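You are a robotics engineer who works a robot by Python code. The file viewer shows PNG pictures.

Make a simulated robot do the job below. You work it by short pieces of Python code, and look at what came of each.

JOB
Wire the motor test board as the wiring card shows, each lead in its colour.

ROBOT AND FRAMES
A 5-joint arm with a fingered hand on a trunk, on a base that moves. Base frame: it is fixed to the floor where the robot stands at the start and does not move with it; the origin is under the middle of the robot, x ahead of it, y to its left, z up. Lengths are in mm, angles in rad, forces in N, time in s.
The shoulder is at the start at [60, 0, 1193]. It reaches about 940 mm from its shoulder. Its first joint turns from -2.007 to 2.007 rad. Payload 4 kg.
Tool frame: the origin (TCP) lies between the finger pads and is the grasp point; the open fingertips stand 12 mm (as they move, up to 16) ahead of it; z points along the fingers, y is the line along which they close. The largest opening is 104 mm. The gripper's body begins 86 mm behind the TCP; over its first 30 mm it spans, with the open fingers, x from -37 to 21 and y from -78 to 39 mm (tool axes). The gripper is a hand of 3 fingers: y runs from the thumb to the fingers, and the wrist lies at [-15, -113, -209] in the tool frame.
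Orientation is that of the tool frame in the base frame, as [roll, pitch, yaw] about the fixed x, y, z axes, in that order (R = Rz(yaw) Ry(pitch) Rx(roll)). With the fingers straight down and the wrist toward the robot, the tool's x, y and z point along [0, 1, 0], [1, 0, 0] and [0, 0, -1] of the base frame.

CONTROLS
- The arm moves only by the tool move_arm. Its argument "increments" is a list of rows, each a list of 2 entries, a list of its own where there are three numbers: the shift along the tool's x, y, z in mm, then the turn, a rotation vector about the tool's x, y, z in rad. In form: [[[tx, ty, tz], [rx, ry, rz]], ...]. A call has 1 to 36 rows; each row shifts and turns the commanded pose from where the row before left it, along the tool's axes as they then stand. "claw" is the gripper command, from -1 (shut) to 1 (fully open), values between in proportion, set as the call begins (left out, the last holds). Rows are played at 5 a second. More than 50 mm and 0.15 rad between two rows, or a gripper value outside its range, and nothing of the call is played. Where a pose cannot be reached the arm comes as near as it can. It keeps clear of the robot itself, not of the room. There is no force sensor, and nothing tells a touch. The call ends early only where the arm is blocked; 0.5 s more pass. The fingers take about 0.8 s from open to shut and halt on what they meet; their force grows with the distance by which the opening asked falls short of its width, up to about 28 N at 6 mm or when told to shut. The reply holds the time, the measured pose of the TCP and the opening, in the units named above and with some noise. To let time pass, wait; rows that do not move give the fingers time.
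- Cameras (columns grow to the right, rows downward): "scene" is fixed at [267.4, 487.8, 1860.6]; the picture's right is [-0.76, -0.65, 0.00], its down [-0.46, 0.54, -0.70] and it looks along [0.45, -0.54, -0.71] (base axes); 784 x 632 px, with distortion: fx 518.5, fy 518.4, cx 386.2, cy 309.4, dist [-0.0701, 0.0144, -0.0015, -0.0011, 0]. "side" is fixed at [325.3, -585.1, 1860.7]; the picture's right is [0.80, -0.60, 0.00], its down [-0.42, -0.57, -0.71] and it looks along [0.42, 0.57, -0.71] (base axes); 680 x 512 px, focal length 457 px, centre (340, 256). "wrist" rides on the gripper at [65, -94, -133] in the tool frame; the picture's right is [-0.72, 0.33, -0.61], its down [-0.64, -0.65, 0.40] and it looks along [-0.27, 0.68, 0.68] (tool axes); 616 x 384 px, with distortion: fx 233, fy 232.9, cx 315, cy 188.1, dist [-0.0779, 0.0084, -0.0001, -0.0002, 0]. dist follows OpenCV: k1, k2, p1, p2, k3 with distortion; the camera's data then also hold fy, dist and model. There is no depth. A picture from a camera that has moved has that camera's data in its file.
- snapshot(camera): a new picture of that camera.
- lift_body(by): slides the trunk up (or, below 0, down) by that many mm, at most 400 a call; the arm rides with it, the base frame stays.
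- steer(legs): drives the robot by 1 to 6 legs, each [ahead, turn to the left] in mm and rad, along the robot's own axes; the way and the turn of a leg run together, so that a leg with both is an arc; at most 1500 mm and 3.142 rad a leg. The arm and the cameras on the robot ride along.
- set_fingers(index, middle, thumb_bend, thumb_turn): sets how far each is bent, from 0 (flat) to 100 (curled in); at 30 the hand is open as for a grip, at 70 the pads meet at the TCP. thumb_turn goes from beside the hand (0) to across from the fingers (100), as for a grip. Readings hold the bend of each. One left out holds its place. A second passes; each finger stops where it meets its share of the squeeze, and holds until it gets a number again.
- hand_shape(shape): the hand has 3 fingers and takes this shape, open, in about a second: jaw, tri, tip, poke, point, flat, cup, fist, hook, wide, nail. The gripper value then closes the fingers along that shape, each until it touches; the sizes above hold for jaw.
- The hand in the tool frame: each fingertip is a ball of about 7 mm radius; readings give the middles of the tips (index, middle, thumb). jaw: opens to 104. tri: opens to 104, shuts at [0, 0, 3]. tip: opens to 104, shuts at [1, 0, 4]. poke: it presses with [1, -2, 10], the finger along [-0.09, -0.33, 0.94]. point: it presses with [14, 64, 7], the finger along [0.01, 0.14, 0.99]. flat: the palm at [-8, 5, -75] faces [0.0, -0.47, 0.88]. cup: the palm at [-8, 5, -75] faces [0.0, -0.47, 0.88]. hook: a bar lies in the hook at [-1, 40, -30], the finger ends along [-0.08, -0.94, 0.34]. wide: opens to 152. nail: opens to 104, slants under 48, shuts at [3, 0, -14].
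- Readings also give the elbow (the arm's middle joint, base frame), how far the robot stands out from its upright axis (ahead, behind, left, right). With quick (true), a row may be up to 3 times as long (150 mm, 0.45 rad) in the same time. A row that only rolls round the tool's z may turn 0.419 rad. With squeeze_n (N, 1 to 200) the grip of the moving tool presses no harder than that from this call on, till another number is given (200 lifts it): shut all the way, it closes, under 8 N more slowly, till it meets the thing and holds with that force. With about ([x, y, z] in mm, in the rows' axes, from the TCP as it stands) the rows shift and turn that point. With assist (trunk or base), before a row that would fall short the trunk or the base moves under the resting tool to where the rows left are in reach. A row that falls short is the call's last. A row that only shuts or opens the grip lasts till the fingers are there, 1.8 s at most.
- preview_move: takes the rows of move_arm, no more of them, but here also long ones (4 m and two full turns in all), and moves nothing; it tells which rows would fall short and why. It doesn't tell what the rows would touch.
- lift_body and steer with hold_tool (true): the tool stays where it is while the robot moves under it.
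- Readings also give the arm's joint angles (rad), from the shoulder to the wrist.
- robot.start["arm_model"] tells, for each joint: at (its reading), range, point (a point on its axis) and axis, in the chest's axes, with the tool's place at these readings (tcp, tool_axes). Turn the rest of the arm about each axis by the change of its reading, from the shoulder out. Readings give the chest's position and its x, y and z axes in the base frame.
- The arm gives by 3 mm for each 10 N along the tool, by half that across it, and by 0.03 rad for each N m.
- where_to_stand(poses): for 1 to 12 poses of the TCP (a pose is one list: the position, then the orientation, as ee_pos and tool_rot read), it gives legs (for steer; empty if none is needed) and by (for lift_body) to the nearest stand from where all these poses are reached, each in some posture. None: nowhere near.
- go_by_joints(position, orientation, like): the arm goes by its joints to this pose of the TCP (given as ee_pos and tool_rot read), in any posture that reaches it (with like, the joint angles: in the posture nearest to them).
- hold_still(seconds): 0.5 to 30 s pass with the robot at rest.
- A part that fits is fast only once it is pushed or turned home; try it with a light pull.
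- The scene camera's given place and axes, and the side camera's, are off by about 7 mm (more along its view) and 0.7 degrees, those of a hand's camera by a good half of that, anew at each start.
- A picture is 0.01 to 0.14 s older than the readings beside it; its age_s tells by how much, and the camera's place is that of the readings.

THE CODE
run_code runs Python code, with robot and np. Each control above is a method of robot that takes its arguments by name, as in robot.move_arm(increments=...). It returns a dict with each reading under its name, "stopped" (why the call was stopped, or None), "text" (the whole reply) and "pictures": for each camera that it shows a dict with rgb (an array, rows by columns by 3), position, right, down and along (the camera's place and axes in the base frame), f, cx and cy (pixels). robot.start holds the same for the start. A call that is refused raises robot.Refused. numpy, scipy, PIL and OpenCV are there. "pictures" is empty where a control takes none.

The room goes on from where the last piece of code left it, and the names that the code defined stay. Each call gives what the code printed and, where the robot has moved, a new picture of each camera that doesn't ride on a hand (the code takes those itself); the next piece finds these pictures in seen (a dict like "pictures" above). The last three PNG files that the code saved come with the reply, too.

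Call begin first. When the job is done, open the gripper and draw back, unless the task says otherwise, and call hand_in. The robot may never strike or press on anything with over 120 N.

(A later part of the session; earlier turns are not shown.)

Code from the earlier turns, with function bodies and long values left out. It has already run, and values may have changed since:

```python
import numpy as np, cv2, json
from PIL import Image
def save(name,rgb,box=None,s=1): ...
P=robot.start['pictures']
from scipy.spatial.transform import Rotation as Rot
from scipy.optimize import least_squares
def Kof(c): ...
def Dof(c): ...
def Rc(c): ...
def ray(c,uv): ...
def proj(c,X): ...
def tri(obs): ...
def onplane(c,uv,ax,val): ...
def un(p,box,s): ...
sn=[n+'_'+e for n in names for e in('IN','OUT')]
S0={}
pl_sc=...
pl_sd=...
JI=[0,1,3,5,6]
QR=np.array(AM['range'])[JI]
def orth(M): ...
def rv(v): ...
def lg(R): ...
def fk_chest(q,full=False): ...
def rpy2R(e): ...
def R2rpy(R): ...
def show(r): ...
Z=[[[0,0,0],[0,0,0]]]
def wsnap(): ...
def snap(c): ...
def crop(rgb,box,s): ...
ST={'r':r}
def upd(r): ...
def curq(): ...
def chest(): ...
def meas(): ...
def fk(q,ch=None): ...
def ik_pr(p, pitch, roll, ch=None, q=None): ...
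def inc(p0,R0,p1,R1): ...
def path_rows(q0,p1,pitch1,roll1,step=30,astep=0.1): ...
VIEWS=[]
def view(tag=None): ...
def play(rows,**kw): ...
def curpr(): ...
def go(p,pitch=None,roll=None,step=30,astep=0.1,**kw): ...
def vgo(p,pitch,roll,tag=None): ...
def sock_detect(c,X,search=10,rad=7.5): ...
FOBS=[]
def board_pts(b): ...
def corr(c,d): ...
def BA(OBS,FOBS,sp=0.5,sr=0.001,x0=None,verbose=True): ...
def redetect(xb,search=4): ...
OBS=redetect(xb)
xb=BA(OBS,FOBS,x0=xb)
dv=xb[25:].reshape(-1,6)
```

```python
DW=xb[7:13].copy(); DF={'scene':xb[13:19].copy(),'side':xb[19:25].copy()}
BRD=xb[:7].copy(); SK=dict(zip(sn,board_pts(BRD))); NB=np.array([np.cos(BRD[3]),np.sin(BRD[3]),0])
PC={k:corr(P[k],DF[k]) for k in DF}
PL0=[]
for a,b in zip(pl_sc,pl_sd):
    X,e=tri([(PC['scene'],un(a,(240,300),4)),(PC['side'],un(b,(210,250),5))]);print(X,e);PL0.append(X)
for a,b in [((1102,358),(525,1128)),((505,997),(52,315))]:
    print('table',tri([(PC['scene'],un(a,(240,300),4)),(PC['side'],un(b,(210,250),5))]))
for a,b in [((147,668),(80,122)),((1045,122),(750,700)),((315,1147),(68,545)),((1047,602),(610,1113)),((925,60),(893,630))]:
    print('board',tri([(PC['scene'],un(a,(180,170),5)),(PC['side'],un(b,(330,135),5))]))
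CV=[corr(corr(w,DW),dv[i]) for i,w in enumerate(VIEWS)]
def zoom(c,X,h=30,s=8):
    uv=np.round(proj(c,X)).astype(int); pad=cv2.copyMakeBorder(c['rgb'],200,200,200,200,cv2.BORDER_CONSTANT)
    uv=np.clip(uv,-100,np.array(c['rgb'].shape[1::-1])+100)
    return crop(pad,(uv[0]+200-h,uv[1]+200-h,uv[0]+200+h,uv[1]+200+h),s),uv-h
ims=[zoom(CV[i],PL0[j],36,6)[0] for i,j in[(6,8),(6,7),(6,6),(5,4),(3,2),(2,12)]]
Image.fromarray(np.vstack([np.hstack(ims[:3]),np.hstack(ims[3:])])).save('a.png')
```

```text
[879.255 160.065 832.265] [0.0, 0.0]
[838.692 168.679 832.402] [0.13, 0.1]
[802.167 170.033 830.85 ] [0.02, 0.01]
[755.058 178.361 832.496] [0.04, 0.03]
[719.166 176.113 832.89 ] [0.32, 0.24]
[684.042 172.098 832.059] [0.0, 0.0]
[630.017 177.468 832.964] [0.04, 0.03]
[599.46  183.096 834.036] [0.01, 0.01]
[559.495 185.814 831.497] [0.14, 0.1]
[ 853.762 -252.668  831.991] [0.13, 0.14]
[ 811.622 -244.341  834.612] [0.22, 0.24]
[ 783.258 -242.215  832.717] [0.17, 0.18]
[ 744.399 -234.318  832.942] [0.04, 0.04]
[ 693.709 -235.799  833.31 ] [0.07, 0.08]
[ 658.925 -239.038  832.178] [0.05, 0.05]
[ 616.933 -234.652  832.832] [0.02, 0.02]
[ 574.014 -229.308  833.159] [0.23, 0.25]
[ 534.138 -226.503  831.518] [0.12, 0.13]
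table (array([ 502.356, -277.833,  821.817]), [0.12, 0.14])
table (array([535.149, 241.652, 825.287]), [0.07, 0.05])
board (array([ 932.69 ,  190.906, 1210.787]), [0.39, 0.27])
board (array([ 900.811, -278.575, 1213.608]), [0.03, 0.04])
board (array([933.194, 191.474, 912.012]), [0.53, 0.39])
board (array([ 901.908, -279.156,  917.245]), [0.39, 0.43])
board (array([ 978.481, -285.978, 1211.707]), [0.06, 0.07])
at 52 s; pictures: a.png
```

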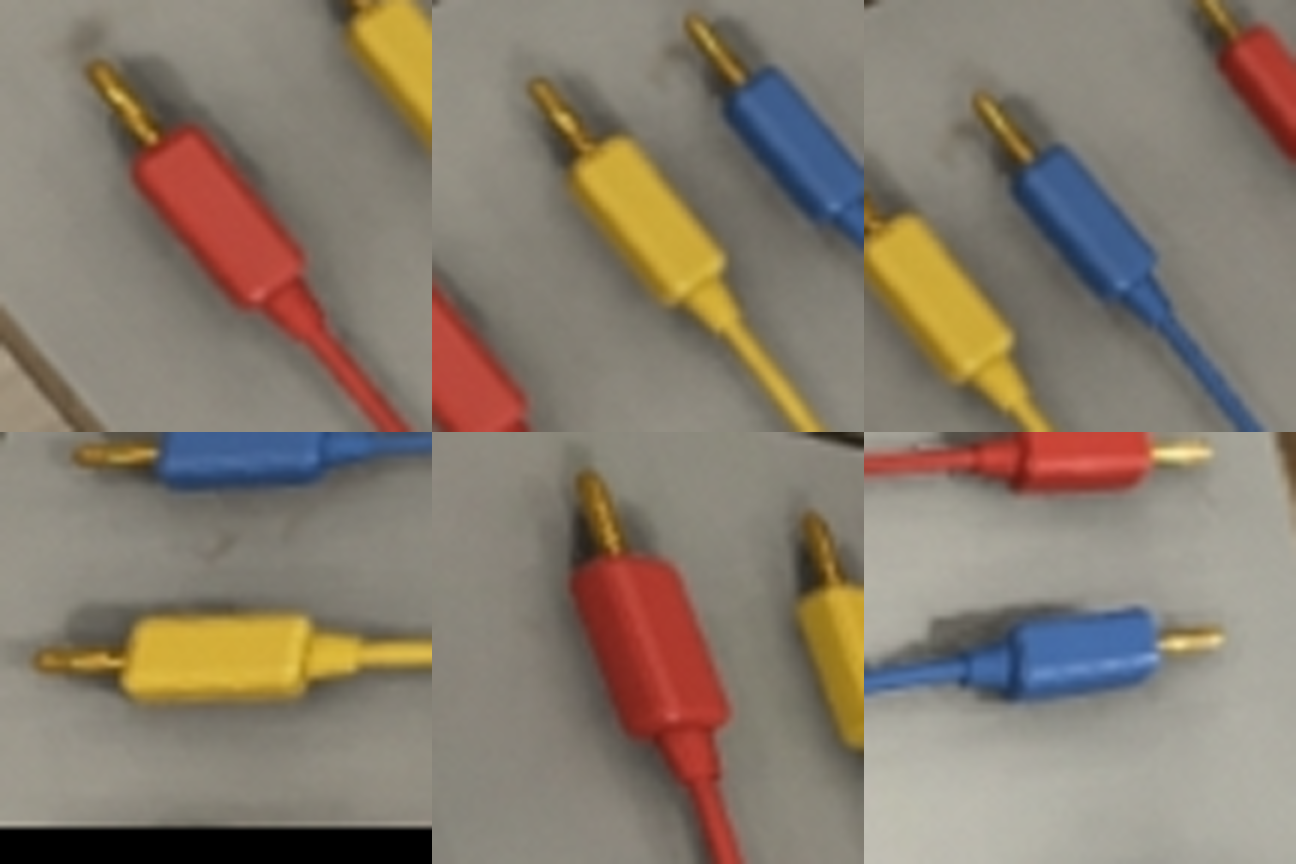

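```python
def ortho(c,z,xr,yr,res):
    xs=np.arange(xr[1],xr[0],-res); ys=np.arange(yr[1],yr[0],-res)
    G=np.stack(list(np.meshgrid(xs,ys,indexing='ij'))+[np.full((len(xs),len(ys)),float(z))],-1).reshape(-1,3)
    q=(G-c['position'])@Rc(c); x=q[:,0]/q[:,2];y=q[:,1]/q[:,2]; r2=x*x+y*y; k=Dof(c)
    f=1+k[0]*r2+k[1]*r2*r2; xd=x*f+2*k[2]*x*y+k[3]*(r2+2*x*x); yd=y*f+k[2]*(r2+2*y*y)+2*k[3]*x*y
    K=Kof(c);u=K[0,0]*xd+K[0,2];v=K[1,1]*yd+K[1,2]; bad=(q[:,2]<1)|(r2>4);u[bad]=-9
    return cv2.remap(np.ascontiguousarray(c['rgb']),u.reshape(len(xs),-1).astype(np.float32),v.reshape(len(xs),-1).astype(np.float32),cv2.INTER_CUBIC)
def grid(im,xr,yr,res,st):
    im=im.copy()
    for x in range(int(np.ceil(xr[0]/st))*st,xr[1],st):
        v=int((xr[1]-x)/res); cv2.line(im,(0,v),(8,v),(255,0,255),1); cv2.putText(im,str(x),(10,v+4),0,0.4,(255,0,255),1)
        for y in range(int(np.ceil(yr[0]/st))*st,yr[1],st): cv2.circle(im,(int((yr[1]-y)/res),v),1,(255,0,255),-1)
    for y in range(int(np.ceil(yr[0]/st))*st,yr[1],st):
        u=int((yr[1]-y)/res); cv2.putText(im,str(y),(u-12,12),0,0.4,(255,0,255),1)
    return im
xr=(-500,1200);yr=(-1700,1700)
a=grid(ortho(PC['scene'],0,xr,yr,3),xr,yr,3,200);b=grid(ortho(PC['side'],0,xr,yr,3),xr,yr,3,200)
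Image.fromarray(np.vstack([a,b])).save('a.png')
for uv in [(598,472),(463,528),(565,510),(500,478),(541,448),(596,402),(525,410)]: print(uv,onplane(PC['scene'],uv,2,0))
for uv in [(198,356),(470,440),(430,510)]: print(uv,onplane(PC['side'],uv,2,0))
print('white table corner',tri([(PC['scene'],(606,422)),(corr(P['wrist'],DW),(290,307))]),tri([(PC['scene'],(659,347)),(corr(P['wrist'],DW),(360,303))]))
```

```text
(598, 472) [ 231.749 -743.225   -0.   ]
(463, 528) [ 523.175 -233.49     0.   ]
(565, 510) [ 264.562 -523.552    0.   ]
(500, 478) [ 520.252 -483.915    0.   ]
(541, 448) [ 458.015 -698.537    0.   ]
(596, 402) [  375.497 -1046.828     0.   ]
(525, 410) [ 597.809 -818.276   -0.   ]
(198, 356) [506.771 728.271   0.   ]
(470, 440) [1237.07  -301.071    0.   ]
(430, 510) [ 918.995 -390.639    0.   ]
white table corner (array([ 299.327, -748.282,  288.547]), [1.27, 0.93]) (array([  266.221, -1123.367,   383.301]), [1.39, 0.96])
at 52 s; pictures: a.png
```

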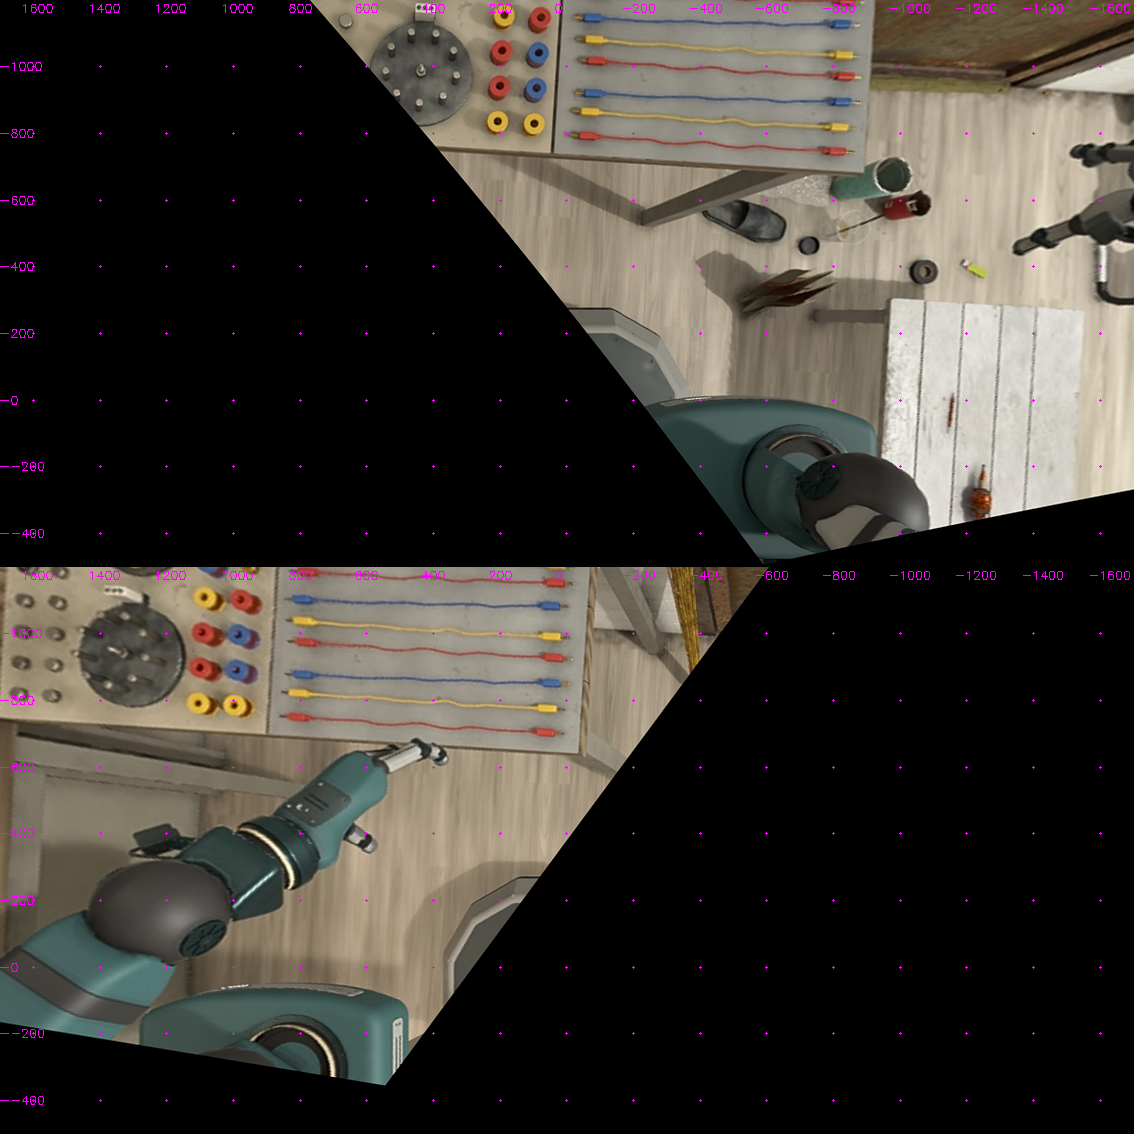

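```python
GEO=dict(L=30.,W=13.,rc=2.5,Lp=17.,rp=2.2,Lr=10.,r1=4.2,r2=3.0)
def plug_parts(g):
    L,W,rc=g['L'],g['W'],g['rc']; h=W/2-rc
    def sec(s,shr):
        return [(s,sx*h+(rc-shr)*np.cos(t),sy*h+(rc-shr)*np.sin(t)) for k,(sx,sy) in enumerate([(1,1),(-1,1),(-1,-1),(1,-1)]) for t in k*np.pi/2+np.linspace(0,np.pi/2,4)]
    def circ(s,r): return [(s,r*np.cos(t),r*np.sin(t)) for t in np.linspace(0,2*np.pi,14,endpoint=False)]
    body=np.array(sec(-L/2,1.2)+sec(-L/2+1.2,0)+sec(L/2-1.2,0)+sec(L/2,1.2))
    e=L/2+g['Lp'];rp=g['rp']
    pin=np.array(circ(L/2,rp)+circ(e-rp,rp)+circ(e-0.3*rp,0.7*rp)+[(e,0,0)])
    rel=np.array(circ(-L/2,g['r1'])+circ(-L/2-g['Lr'],g['r2']))
    return body,pin,rel
def sdist(poly,pix):
    h=cv2.convexHull(poly.astype(np.float32),returnPoints=False).ravel(); v=poly[h]
    e=np.roll(v,-1,0)-v; n=np.c_[e[:,1],-e[:,0]]; n/=np.linalg.norm(n,axis=1)[:,None]+1e-12
    n*=np.sign(((v-v.mean(0))*n).sum(1))[:,None]
    return (pix@n.T-(v*n).sum(1)).max(1)
NCOL={'r':np.array([.62,.205,.175]),'y':np.array([.485,.395,.12]),'b':np.array([.205,.31,.485]),'p':np.array([.465,.375,.16])}
def alpha(rgb,col):
    f=rgb.astype(np.float32)+3; n=f/f.sum(-1,keepdims=True); bg=np.array([.348,.34,.312]); d=NCOL[col]-bg
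    t=(n-bg)@d/(d@d); perp=np.linalg.norm(n-bg-t[...,None]*d,axis=-1)/np.linalg.norm(d)
    return np.clip((t-0.1)/0.8,0,1)*np.clip((0.6-perp)/0.25,0,1)
def frame_from(a,up=(0,0,1)):
    a=np.array(a,float)/np.linalg.norm(a); u=np.cross(up,a); u/=np.linalg.norm(u); return np.c_[a,u,np.cross(a,u)]
def sds(c,p,R,parts,pix): return [sdist(proj(c,p+v@R.T),pix) for v in parts]
def prep(c,col,p,R,parts,m):
    pts=proj(c,p+np.vstack(parts)@R.T); H,W=c['rgb'].shape[:2]
    x0,y0=np.maximum(np.floor(pts.min(0)-m),0).astype(int); x1,y1=np.minimum(np.ceil(pts.max(0)+m+1),[W,H]).astype(int)
    if x1-x0<3 or y1-y0<3: return None
    yy,xx=np.mgrid[y0:y1,x0:x1]; pix=np.c_[xx.ravel(),yy.ravel()].astype(float)
    b,pn,rl=sds(c,p,R,parts,pix); sub=c['rgb'][y0:y1,x0:x1]
    ab=alpha(sub,col).ravel(); ap=alpha(sub,'p').ravel()
    ob=np.where(pn<2.5,np.maximum(ab,ap),ab)
    s0=parts[2][:,0].min()
    cord=np.array([(s,r*np.cos(t),r*np.sin(t)) for s,r in((s0,3.2),(s0-12,7)) for t in np.linspace(0,6.28,10)])
    cd=sdist(proj(c,p+cord@R.T),pix)
    ok=(np.minimum(np.minimum(b,pn),rl)<m)&((cd>0.7)|(b<0))
    if c.get('mask') is not None: ok&=~c['mask'][y0:y1,x0:x1].ravel()
    return pix[ok],ob[ok]
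def model_alpha(c,p,R,parts,pix,sig):
    b,pn,rl=sds(c,p,R,parts,pix); return 1/(1+np.exp(np.clip(np.minimum(np.minimum(b,pn),rl)/sig,-30,30)))
def fit_plug(cams,col,posefn,x0,prior,sched=((7,1.5),(4,0.6),(3,0.4)),geofn=None):
    x=np.array(x0,float); x0=x.copy(); prior=np.array(prior,float); PP=plug_parts(GEO)
    for m,sig in sched:
        p,R=posefn(x); parts=plug_parts(geofn(x)) if geofn else PP
        D=[(c,prep(c,col,p,R,parts,m)) for c in cams]; D=[(c,d) for c,d in D if d is not None and len(d[0])>5]
        def res(x):
            p,R=posefn(x); parts=plug_parts(geofn(x)) if geofn else PP
            return np.concatenate([(model_alpha(c,p,R,parts,d[0],sig)-d[1])/0.3 for c,d in D]+[(x-x0)/prior])
        def jac(x):
            f=res(x); st=np.minimum(prior*0.01,0.02); return np.array([(res(x+st[i]*e)-f)/st[i] for i,e in enumerate(np.eye(len(x)))]).T
        s=least_squares(res,x,jac=jac,x_scale=prior,loss='soft_l1',max_nfev=25); x=s.x
    return x,float(np.sqrt(np.mean(s.fun[:-len(x)]**2))*0.3),np.sqrt(np.diag(np.linalg.pinv(s.jac.T@s.jac)))
def overlay(c,p,R,h=36,s=6,extra=(),ctr=None):
    im,o=zoom(c,p if ctr is None else ctr,h,s)
    for v in plug_parts(GEO):
        q=(proj(c,p+v@R.T)-o+0.5)*s-0.5; hh=cv2.convexHull(q.astype(np.float32)).reshape(-1,2)
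        cv2.polylines(im,[np.round(hh).astype(np.int32)],True,(0,255,0),1)
    for X in extra:
        q=(proj(c,X)-o+0.5)*s-0.5; cv2.drawMarker(im,tuple(np.round(q).astype(int).tolist()),(255,0,255),cv2.MARKER_CROSS,10,1)
    return im
def flatpose(x): return np.array(x[:3]),frame_from([np.cos(x[3]),np.sin(x[3]),0])
cols='byrbyrbyr'*2
keys=['L','W','Lp','rp','Lr','r1','r2']
ims=[]
for j,vs in [(8,[0,6]),(7,[0,6]),(6,[0,6]),(4,[0,5,6]),(2,[0,3,5,6]),(12,[1,2])]:
    cams=[CV[i] for i in vs]
    gf=lambda x: dict(GEO,**dict(zip(keys,x[4:])))
    x,e,sd_=fit_plug(cams,cols[j],flatpose,np.r_[PL0[j],1.5 if j<9 else -1.62,[GEO[k] for k in keys]],[5,5,5,0.3]+[2,1,2,.4,1,.5,.5],geofn=gf)
    print(j,x,round(e,3)); ims.append(overlay(cams[-1],*flatpose(x)))
Image.fromarray(np.vstack([np.hstack(ims[:3]),np.hstack(ims[3:])])).save('a.png')
```

```text
8 [559.794 186.2   830.74    1.508  28.461  11.436  16.565   2.259  10.549   4.457   2.234] 0.066
7 [599.688 183.908 830.922   1.508  29.285  11.774  15.254   2.332  10.01    4.99    2.554] 0.079
6 [630.369 176.97  831.293   1.536  28.339  11.082  16.444   2.173   9.828   4.307   2.259] 0.093
4 [718.938 176.753 831.336   1.507  28.869  11.697  15.073   2.313   9.554   5.222   2.775] 0.084
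2 [801.369 170.085 831.599   1.528  28.509  11.233  15.835   2.355   9.402   4.419   2.511] 0.08
12 [ 744.496 -234.013  831.54    -1.588   27.87    11.32    15.831    0.358    9.732    4.601    2.594] 0.09
at 52 s; pictures: a.png
```

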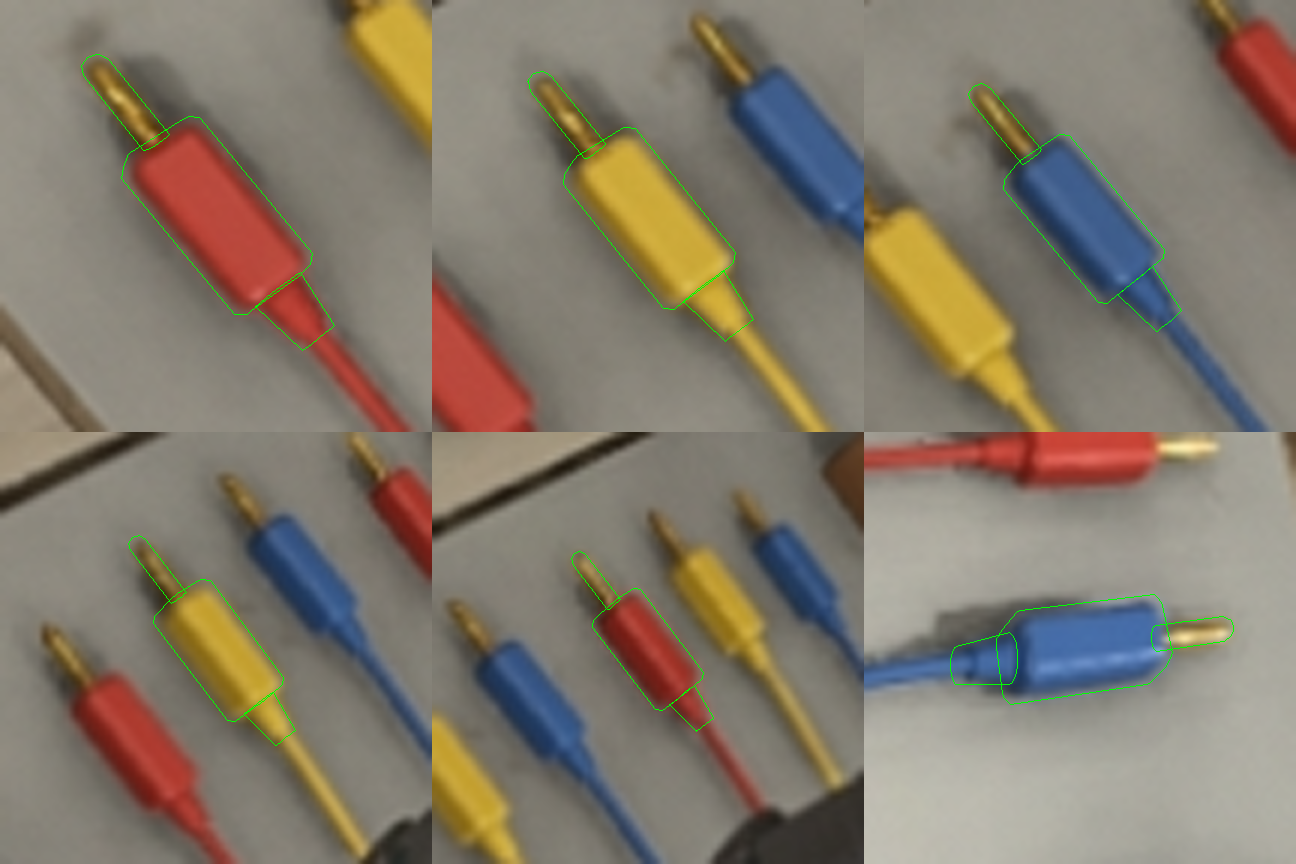

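```python
GEO.update(L=28.4,W=11.3,Lp=15.8,rp=2.2,Lr=9.8,r1=4.4,r2=2.5)
ZP=831.2
MR=Rot.from_matrix([rpy2R(w['r']['tool_rot']).T@Rc(w) for w in VIEWS]).mean().as_matrix(); MP=np.array([65.2,-94.3,-132.8])
def toolof(w):
    R=Rc(w)@MR.T; return w['position']-R@MP,R
def look(tag=None):
    w=view(tag); c=corr(w,DW); c['tp'],c['tR']=toolof(w); c['idx']=len(VIEWS)-1; return c
def board_check(c,search=5,verbose=True):
    # camera pose correction from the sockets in view
    ob=[(n,sock_detect(c,SK[n],search=search,rad=8.5)) for n in sn]; ob=[(n,b[1]) for n,b in ob if b]
    if len(ob)<2: 
        if verbose: print('sockets seen',len(ob))
        return c,None
    X=np.array([SK[n] for n,_ in ob]);U=np.array([u for _,u in ob])
    s=least_squares(lambda d: np.r_[(proj(corr(c,d),X)-U).ravel()/0.1,d/np.r_[[1.5]*3,[.002]*3]],np.zeros(6),x_scale=np.r_[[1]*3,[.002]*3],loss='soft_l1')
    c2=corr(c,s.x)
    if verbose: print('sockets',len(ob),'shift',c2['position']-c['position'],'rot mrad',Rc(c)@s.x[3:]*1000,'rms',round(float(np.sqrt(np.mean((proj(c2,X)-U)**2))),3),'before',round(float(np.sqrt(np.mean((proj(c,X)-U)**2))),3))
    return c2,s.x
go((580,0,1050),2.3,0.0)
r=upd(robot.steer(legs=[[120,0]])); show(r); print(r['chest axes'])
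r=upd(robot.hand_shape(shape='tip')); r=upd(robot.move_arm(increments=Z*3,claw=-0.55)); show(r); print(r['fingertips'])
c=look(); board_check(c); print(c['tp'],meas()[0],fk(curq())[0])
def tips_overlay(c,h=45,s=8):
    ft=np.array(c['r']['fingertips']); im,o=zoom(c,c['tp'],h,s)
    for t in ft[[0,2]]:
        X=c['tp']+c['tR']@t; q=(proj(c,X)-o+0.5)*s-0.5; rr=7*233/((X-c['position'])@c['along'])*s
        cv2.circle(im,tuple(np.round(q).astype(int).tolist()),int(rr),(0,255,255),1)
    return im
Image.fromarray(tips_overlay(c)).save('a.png')
```

```text
pos [700.4, 2.8, 1050.4] rot [2.948, 0.0, 1.549] w 25.8 q [0.024, 0.309, 0.0, 2.232, 0.0, -0.239, 0.0] base [119.1, -0.6, 0.004] chest [118.8, 0.4, 1192.9] stop None
[[1.0, -0.0001, 0.0002], [0.0001, 1.0, -0.0001], [-0.0002, 0.0001, 1.0]]
pos [700.7, 2.8, 1050.2] rot [2.948, 0.0, 1.549] w 21.6 q [0.024, 0.309, 0.0, 2.232, 0.0, -0.239, 0.0] base [119.0, -0.6, 0.004] chest [119.1, 0.4, 1192.8] stop None
[[-0.4, 18.3, 3.9], [-9.5, -3.9, -47.0], [0.1, -19.5, 2.9]]
sockets 9 shift [-0.257  1.627 -0.023] rot mrad [0.787 0.208 0.757] rms 0.044 before 0.982
[ 699.917    1.413 1049.065] [ 700.7    2.8 1050.2] [ 700.94     2.719 1049.903]
at 59 s; pictures: scene, side, a.png
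```

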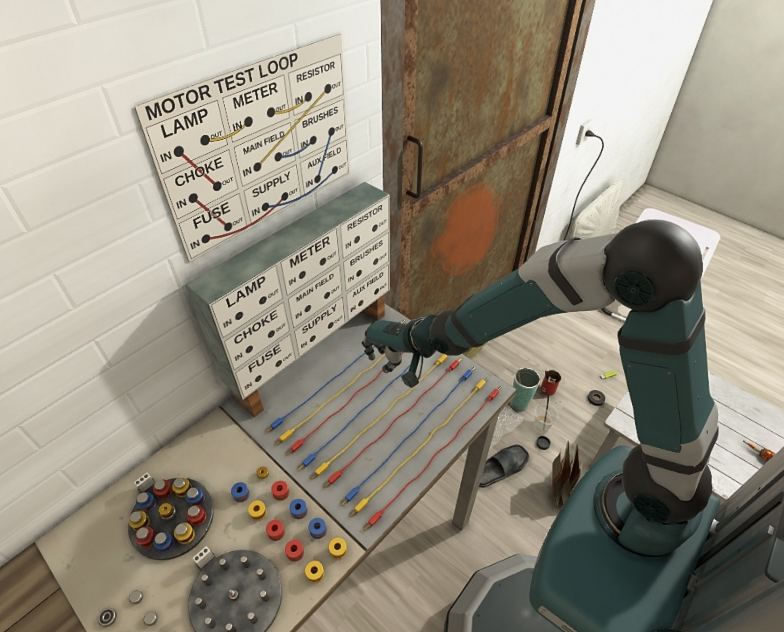

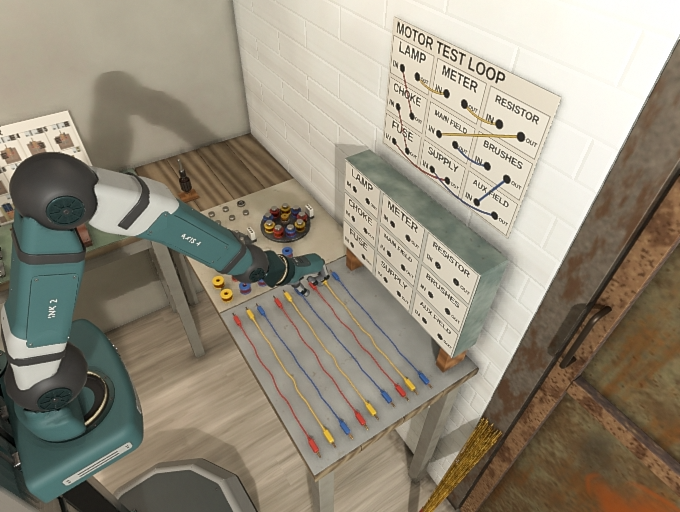

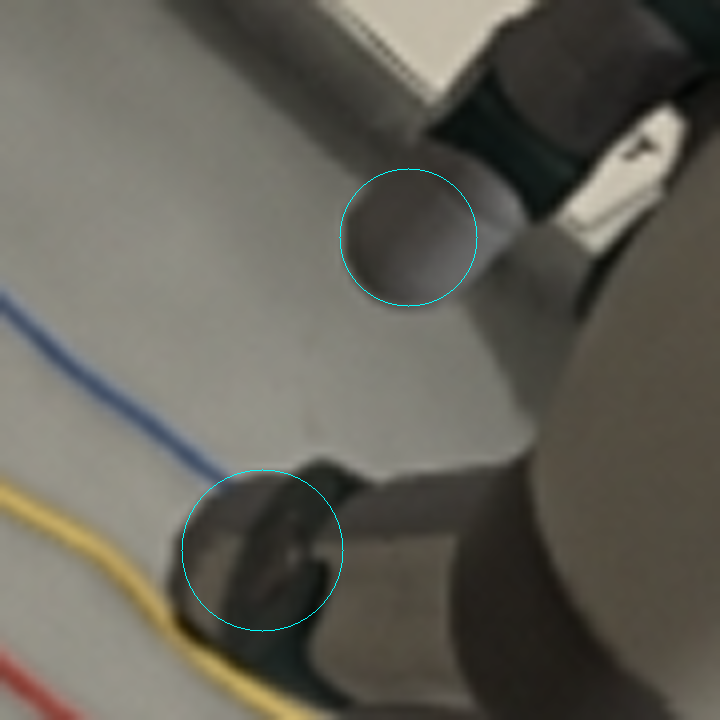

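```python
ST['qc']=curq(); ST['off']=np.zeros(3)
def sync():
    ST['qc']=curq().copy(); ST['off']=meas()[0]-fk(curq())[0]
def tcp(): 
    p,R=fk(ST['qc']); return p+ST['off'],R
def rows_q(qs):
    rows=[];pa,Ra=fk(ST['qc'])
    for q in qs:
        pb,Rb=fk(q); rows.append(inc(pa,Ra,pb,Rb)); pa,Ra=pb,Rb
    return rows
def runq(qs,**kw):
    r=play(rows_q(qs),**kw); ST['qc']=np.array(qs[-1]).copy()
    if r['stopped'] or np.abs(curq()-ST['qc']).max()>0.03: print('!! off course',curq()-ST['qc'],r['text'][:300]); 
    if r['stopped']: sync(); raise Exception('stopped: %s'%r['stopped'])
    return r
def ik_pt(g,G,pitch,roll,q):
    # put tool point G at world point g
    p=np.array(g,float)-ST['off']; R=fk([q[0],q[1],q[2],pitch-q[1]-q[2],roll])[1]
    for i in range(6):
        q,ok=ik_pr(p-R@G,pitch,roll,q=q); R2=fk(q)[1]
        if np.abs(R2-R).max()<1e-5: break
        R=R2
    return q,ok
def line_q(q0,g1,G,pitch1,roll1,step,astep):
    p,R=fk(q0); g0=p+ST['off']+R@G; pi0=q0[1:4].sum(); ro0=q0[4]; g1=np.array(g1,float)
    pitch1=pi0 if pitch1 is None else pitch1; roll1=ro0 if roll1 is None else roll1
    q1,ok=ik_pt(g1,G,pitch1,roll1,q0)
    if not ok: raise Exception('unreachable %s'%q1)
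    n=int(np.ceil(max(np.linalg.norm(g1-g0)/step,(abs(pitch1-pi0)+abs(roll1-ro0)+abs(q1[0]-q0[0]))/astep,1)))
    qs=[];q=q0
    for i in range(1,n+1):
        s=i/n; q,ok=ik_pt(g0+(g1-g0)*s,G,pi0+(pitch1-pi0)*s,ro0+(roll1-ro0)*s,q)
        if not ok: raise Exception('path unreachable %s'%q)
        qs.append(q)
    return qs
GP=np.array([0.3,-0.1,3.4])
def mv(g,pitch=None,roll=None,G=None,step=25,astep=0.08,**kw):
    return runq(line_q(ST['qc'],g,GP if G is None else G,pitch,roll,step,astep),**kw)
def gpos(G=None):
    p,R=tcp(); return p+R@(GP if G is None else G)
def still(s=0.5): return upd(robot.hold_still(seconds=s))
def lookc(verbose=True,setoff=True,search=5):
    # wrist picture, pose corrected by the board; updates the model offset
    c=look(); c2,d=board_check(c,verbose=verbose,search=search)
    if d is not None:
        dR=Rc(c2)@Rc(c).T; c2['tR']=dR@c['tR']; c2['tp']=c2['position']+dR@(c['tp']-c['position'])
    c2['fix']=d is not None
    if setoff: ST['off']=c2['tp']-fk(ST['qc'])[0]
    return c2
sync()
mv((800,0,1020),2.15,-0.3); still()
c0=lookc()
g=gpos()
for d in [(0,0,0),(0,0,.5),(0,0,1),(0,0,1.5),(0,0,1),(0,0,.5),(0,0,0),(0,.5,0),(0,1,0),(0,.5,0),(0,0,0),(0,-.5,0),(2,0,0),(0,0,0)]:
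    mv(g+d); c=lookc(False,False); print(d,c['tp']-c0['tp'],'cam reading',toolof(VIEWS[-1])[0]-c0['tp'],'ee',meas()[0]-c0['tp'],curq()-ST['qc'])
```

```text
sockets 10 shift [-0.085  0.88  -0.208] rot mrad [0.998 0.385 0.121] rms 0.05 before 0.606
(0, 0, 0) [ 0.07   0.025 -0.083] cam reading [ 0.201 -0.883  0.316] ee [ 1.533 -0.781  0.842] [-0.003  0.    -0.006  0.007  0.005]
(0, 0, 0.5) [-0.597 -0.406 -0.175] cam reading [-0.321 -0.279  0.566] ee [-0.467 -1.181  0.342] [-0.001 -0.    -0.002  0.004  0.003]
(0, 0, 1) [-0.584 -0.474  0.707] cam reading [ 0.166 -0.799  0.592] ee [-0.767 -1.581  1.442] [-0.001 -0.001 -0.002  0.005  0.003]
(0, 0, 1.5) [-1.263 -0.827  0.599] cam reading [-0.495 -0.493  0.024] ee [-0.267 -0.981  1.542] [-0.001  0.    -0.001  0.002  0.003]
(0, 0, 1) [-1.284 -0.924  0.629] cam reading [-0.405 -0.502  0.013] ee [-0.267 -1.081  1.442] [-0.001 -0.003 -0.001  0.003  0.003]
(0, 0, 0.5) [-1.277 -0.911  0.65 ] cam reading [-0.407 -0.498  0.007] ee [-0.267 -1.081  1.542] [-0.001 -0.003 -0.001  0.004  0.003]
(0, 0, 0) [-1.349 -0.876 -0.419] cam reading [-1.427 -0.53  -0.504] ee [-1.867 -2.081  1.042] [-0.001 -0.002 -0.001  0.003  0.003]
(0, 0.5, 0) [-1.286 -0.84  -0.394] cam reading [-1.42  -0.532 -0.488] ee [-1.967 -2.081  1.142] [-0.    -0.002 -0.001  0.003  0.003]
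(0, 1, 0) [-1.286 -0.841 -0.433] cam reading [-1.427 -0.43  -0.504] ee [-1.967 -2.081  1.042] [ 0.    -0.002 -0.001  0.003  0.003]
(0, 0.5, 0) [-1.267 -0.826 -0.44 ] cam reading [-1.427 -0.43  -0.504] ee [-1.967 -2.081  1.042] [-0.    -0.002 -0.001  0.004  0.003]
(0, 0, 0) [-1.277 -0.838 -0.432] cam reading [-1.427 -0.43  -0.504] ee [-1.967 -2.081  1.042] [-0.001 -0.002 -0.001  0.003  0.003]
(0, -0.5, 0) [-1.299 -1.982 -0.512] cam reading [-1.397 -2.03  -0.38 ] ee [ 0.333 -2.981  0.442] [-0.    -0.002 -0.001  0.004  0.003]
(2, 0, 0) [ 1.248 -1.231 -0.791] cam reading [ 1.347 -1.7   -1.588] ee [ 1.433 -2.281  0.242] [-0.001  0.    -0.001  0.005  0.003]
(0, 0, 0) [-0.874 -1.336 -0.782] cam reading [-0.48  -2.661 -1.103] ee [-1.567 -1.781  0.442] [ 0.001  0.001 -0.002  0.003  0.003]
at 67 s; pictures: scene, side
```

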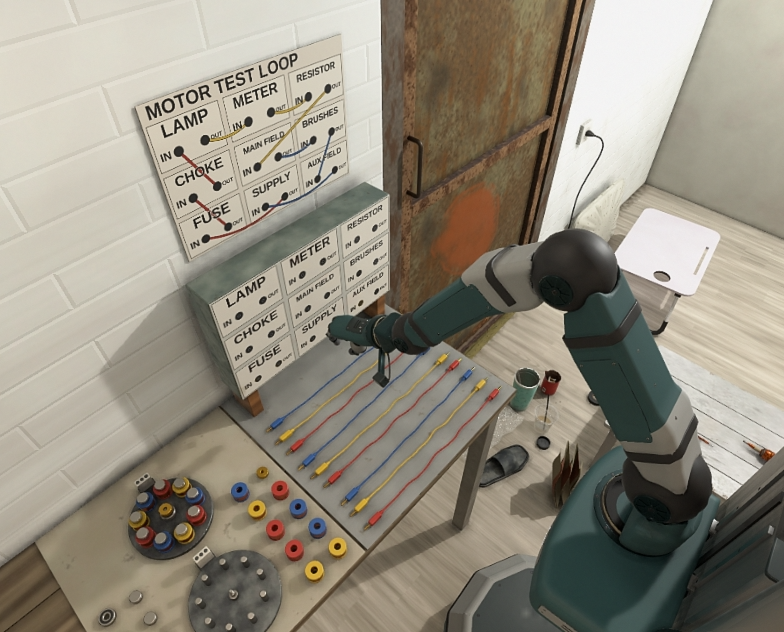

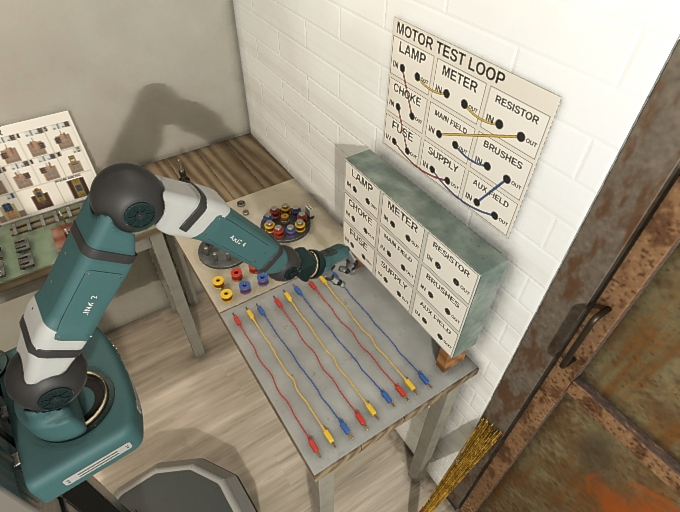

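```python
def solve_q(resfn,q0):
    s=least_squares(lambda q: resfn(*fk(q)),np.array(q0,float),x_scale=0.1,xtol=1e-10,ftol=1e-12)
    ok=np.abs(s.fun).max()<0.05 and np.all(s.x>QR[:,0]) and np.all(s.x<QR[:,1]) and s.x[2]>0.25
    return s.x,ok
PSI=0.02   # thumb ball is 1 mm larger than the index ball: thumb side slightly higher is given by the tip offsets already
def table_pr(g,yaw=None,phi=None,psi=0.0):
    g=np.array(g,float)
    def f(p,R):
        e=[*(p+ST['off']+R@GP-g),200*(R[2,1]-psi)]
        if yaw is not None: e.append(200*(R[0,1]*np.cos(yaw)+R[1,1]*np.sin(yaw)))
        else: e.append(200*(R[2,0]-np.sin(phi)))
        return np.array(e)
    q0,_=ik_pr(g,2.45,0.0)
    q,ok=solve_q(f,q0); R=fk(q)[1]
    ph=np.arctan2(R[2,0],-R[2,2]); yw=np.arctan2(R[1,1],R[0,1])+np.pi/2
    return q[1:4].sum(),q[4],ph,yw,ok
def flat_fit(cams,col,p,yaw,zs=0.3,**kw):
    x,e,sd_=fit_plug(cams,col,flatpose,np.r_[p[0],p[1],ZP,yaw],[6,6,zs,0.3],**kw); return x,e
def hand_mask(c):
    return None
for ph in (0,20,45): print(table_pr(np.r_[PL0[0][:2],834],phi=np.radians(ph)))
pi_,ro_,ph,yw,ok=table_pr(np.r_[PL0[0][:2],834],yaw=1.51); print(pi_,ro_,np.degrees([ph,yw]),ok)
mv((835,120,900),pi_,ro_); mv((850,135,870),pi_,ro_); still()
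c=lookc()
x,e=flat_fit([c],'b',PL0[0],1.51); print(x,e)
save('a.png',c['rgb'],None,2); Image.fromarray(overlay(c,*flatpose(x))).save('b.png')
```

```text
(np.float64(2.495769849551298), np.float64(-8.271158232234741e-06), np.float64(-3.1078905842853576e-17), np.float64(1.7711710369810334), np.True_)
(np.float64(2.419547213525548), np.float64(0.543913504816423), np.float64(0.3490658503988662), np.float64(1.3212428856104304), np.True_)
(np.float64(2.1708900295479454), np.float64(1.0290333103355414), np.float64(0.7853981633974483), np.float64(0.9833123723973878), np.True_)
2.472121919296233 0.3102288574099202 [10.921 86.517] True
sockets seen 1
[879.484 160.201 831.254   1.511] 0.07875456620488405
at 71 s; pictures: scene, side, a.png, b.png
```

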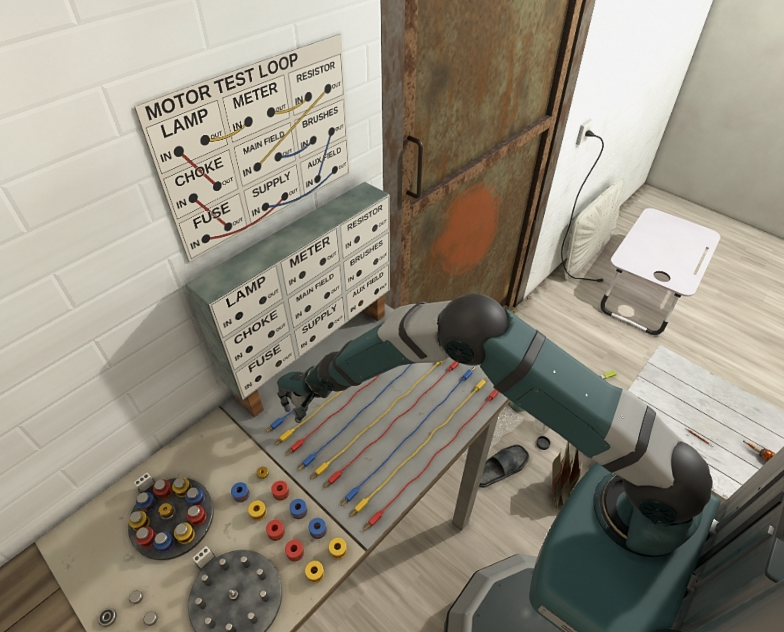

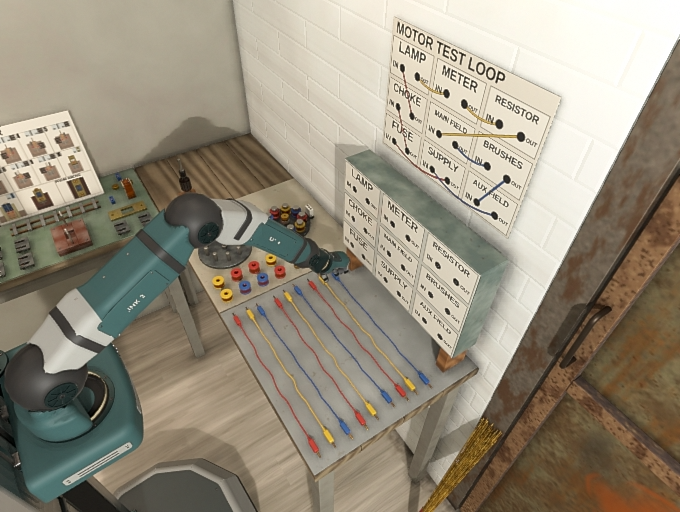

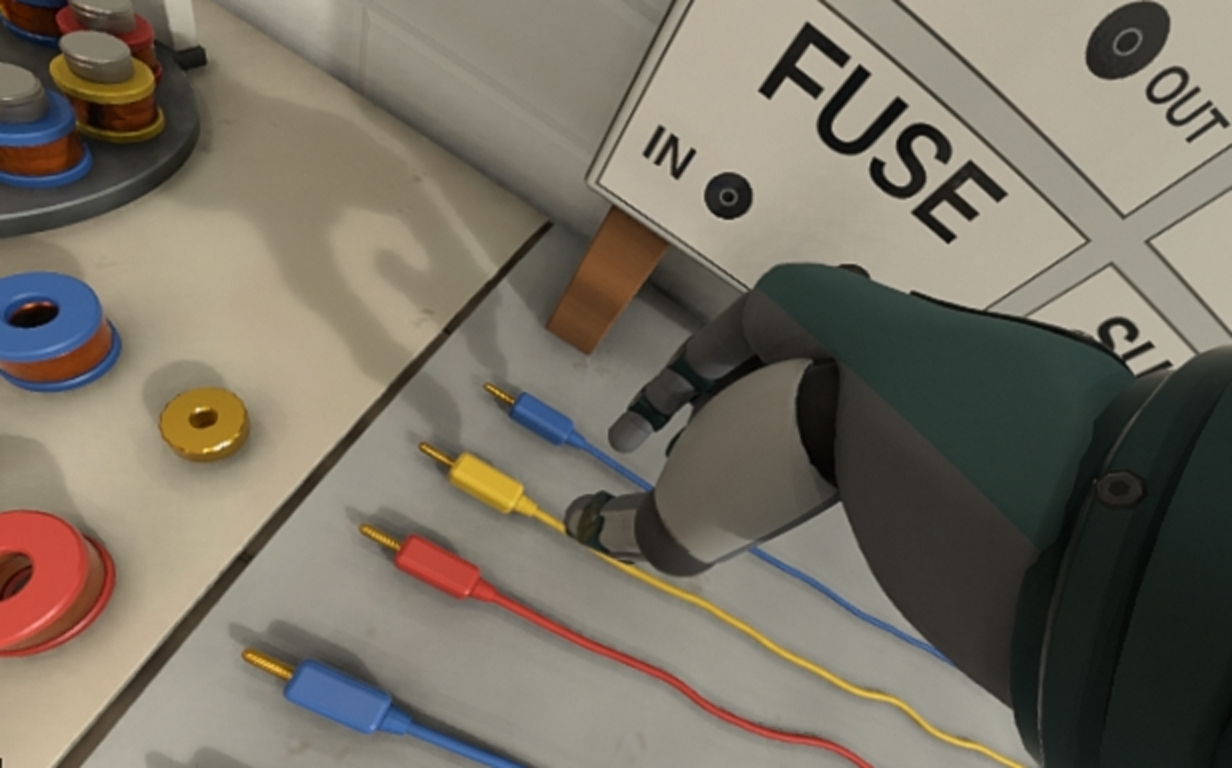

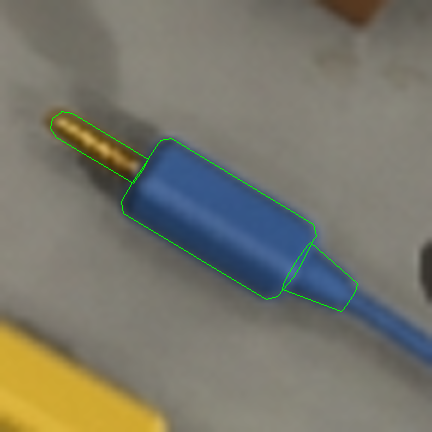

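```python
def hand_img(c,h=55,s=6,plug=None,extra=()):
    ctr=c['tp']+c['tR']@np.array([8,0,8.])
    if plug is None: return zoom(c,ctr,h,s)[0]
    return overlay(c,plug[0],plug[1],h,s,extra,ctr)
xp=x.copy(); a=np.array([np.cos(xp[3]),np.sin(xp[3]),0]); u=np.cross([0,0,1],a)
g=xp[:3]-2*a+2.5*u; g[2]=833.7
mv(g+[-12,0,22]); mv(g+[0,0,12],step=6); still()
c1=lookc(); x1,e=flat_fit([c1],'b',xp,xp[3]); print(x1,e,gpos(),ST['r']['fingertips'])
mv(g,step=4); still()
c2=lookc(setoff=False); x2,e=flat_fit([c2],'b',xp,xp[3]); print(x2,e,gpos(),c2['tp']+c2['tR']@GP,ST['r']['fingertips']); show(ST['r'])
Image.fromarray(np.hstack([hand_img(c1,plug=flatpose(x1)),hand_img(c2,plug=flatpose(x2))])).save('a.png')
save('b.png',np.hstack([crop(snap('scene')['rgb'],(240,360,340,450),6),crop(snap('side')['rgb'],(280,215,380,305),6)]))
```

```text
sockets seen 1
[882.147 160.091 828.029   1.538] 0.2800604184578089 [877.595 159.592 844.672] [[-0.4, 18.3, 3.9], [-9.5, -3.9, -47.0], [0.1, -19.5, 2.9]]
sockets seen 1
[879.386 160.012 832.051   1.518] 0.14996071654987073 [876.905 158.353 833.776] [876.844 158.064 834.466] [[-0.4, 18.3, 3.9], [-9.5, -3.9, -47.0], [0.1, -19.5, 2.9]]
pos [878.8, 157.2, 838.1] rot [-3.139, -0.189, 1.51] w 21.6 q [-0.185, 1.201, 0.0, 1.215, 0.0, 0.059, 0.311] base [119.0, -0.6, 0.004] chest [118.4, -0.3, 1194.2] stop None
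at 75 s; pictures: scene, side, a.png, b.png
```

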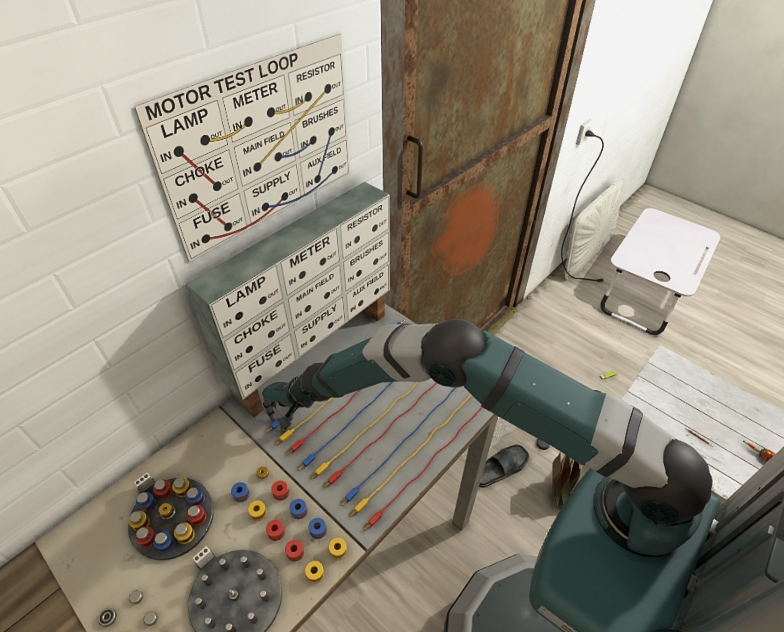

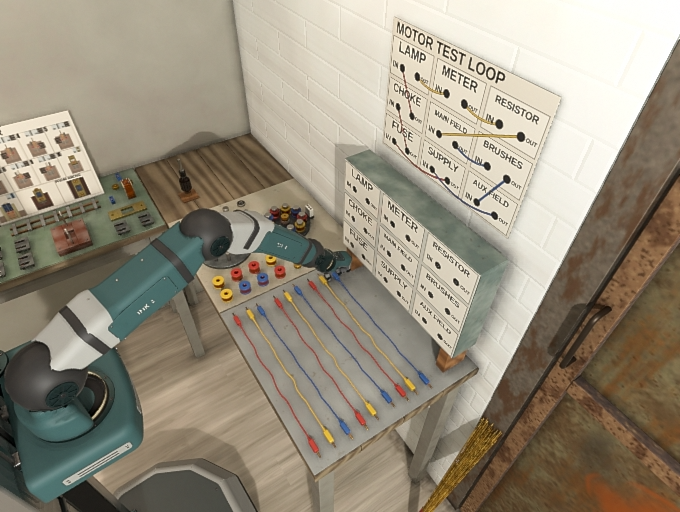

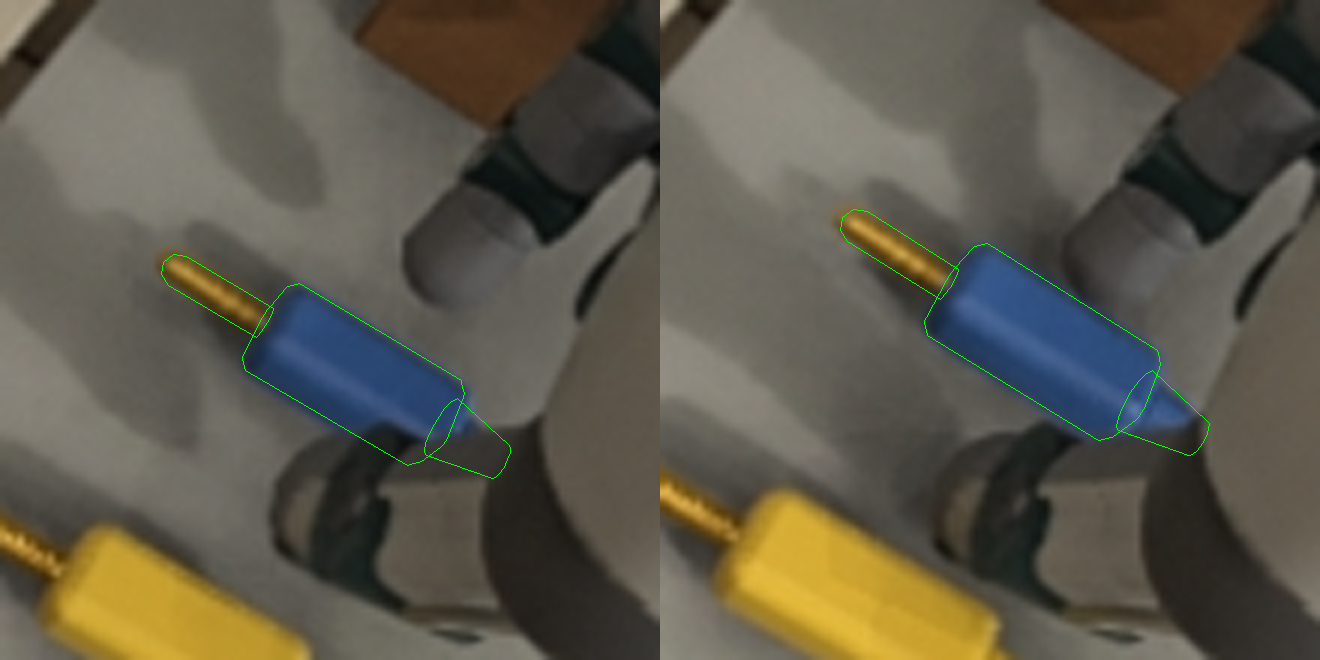

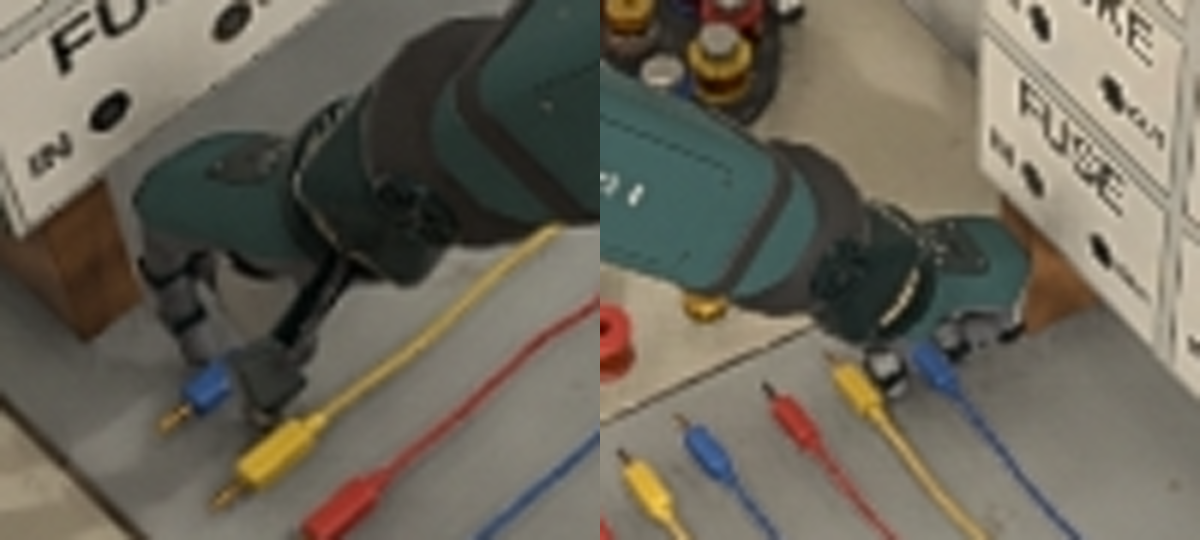

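```python
mv(g+[0,0,-1.2],step=4); still(); print(ST['r']['fingertips'],meas()[0]-tcp()[0],curq()-ST['qc'])
r=upd(robot.move_arm(increments=Z,claw=-1,squeeze_n=5)); still(1); show(ST['r']); print(ST['r']['fingertips'],ST['r']['bend'])
c3=lookc(setoff=False); x3,e=flat_fit([c3],'b',xp,xp[3]); print(x3,e,gpos(),c3['tp']+c3['tR']@GP)
im,o=zoom(c3,c3['tp']+c3['tR']@np.array([8,0,8.]),55,8); print(o)
Image.fromarray(im).save('a.png')
```

```text
[[-0.4, 18.3, 3.9], [-9.5, -3.9, -47.0], [-0.2, -19.1, 1.6]] [ 1.089 -0.11  -0.082] [-0.     0.001 -0.005  0.005  0.001]
pos [879.3, 156.8, 836.4] rot [-3.139, -0.189, 1.51] w 4.5 q [-0.185, 1.204, 0.0, 1.213, 0.0, 0.058, 0.311] base [119.0, -0.6, 0.004] chest [117.7, 0.8, 1192.5] stop None
[[0.1, 9.3, 3.3], [-8.6, -3.6, -56.7], [0.2, -13.7, 3.0]] [67.0, 99.0, 67.0, 100.0]
sockets seen 1
[899.802 155.446 788.227   1.888] 0.2916694583376344 [876.205 159.453 830.876] [876.443 157.963 831.59 ]
[237 175]
at 78 s; pictures: scene, side, a.png
```

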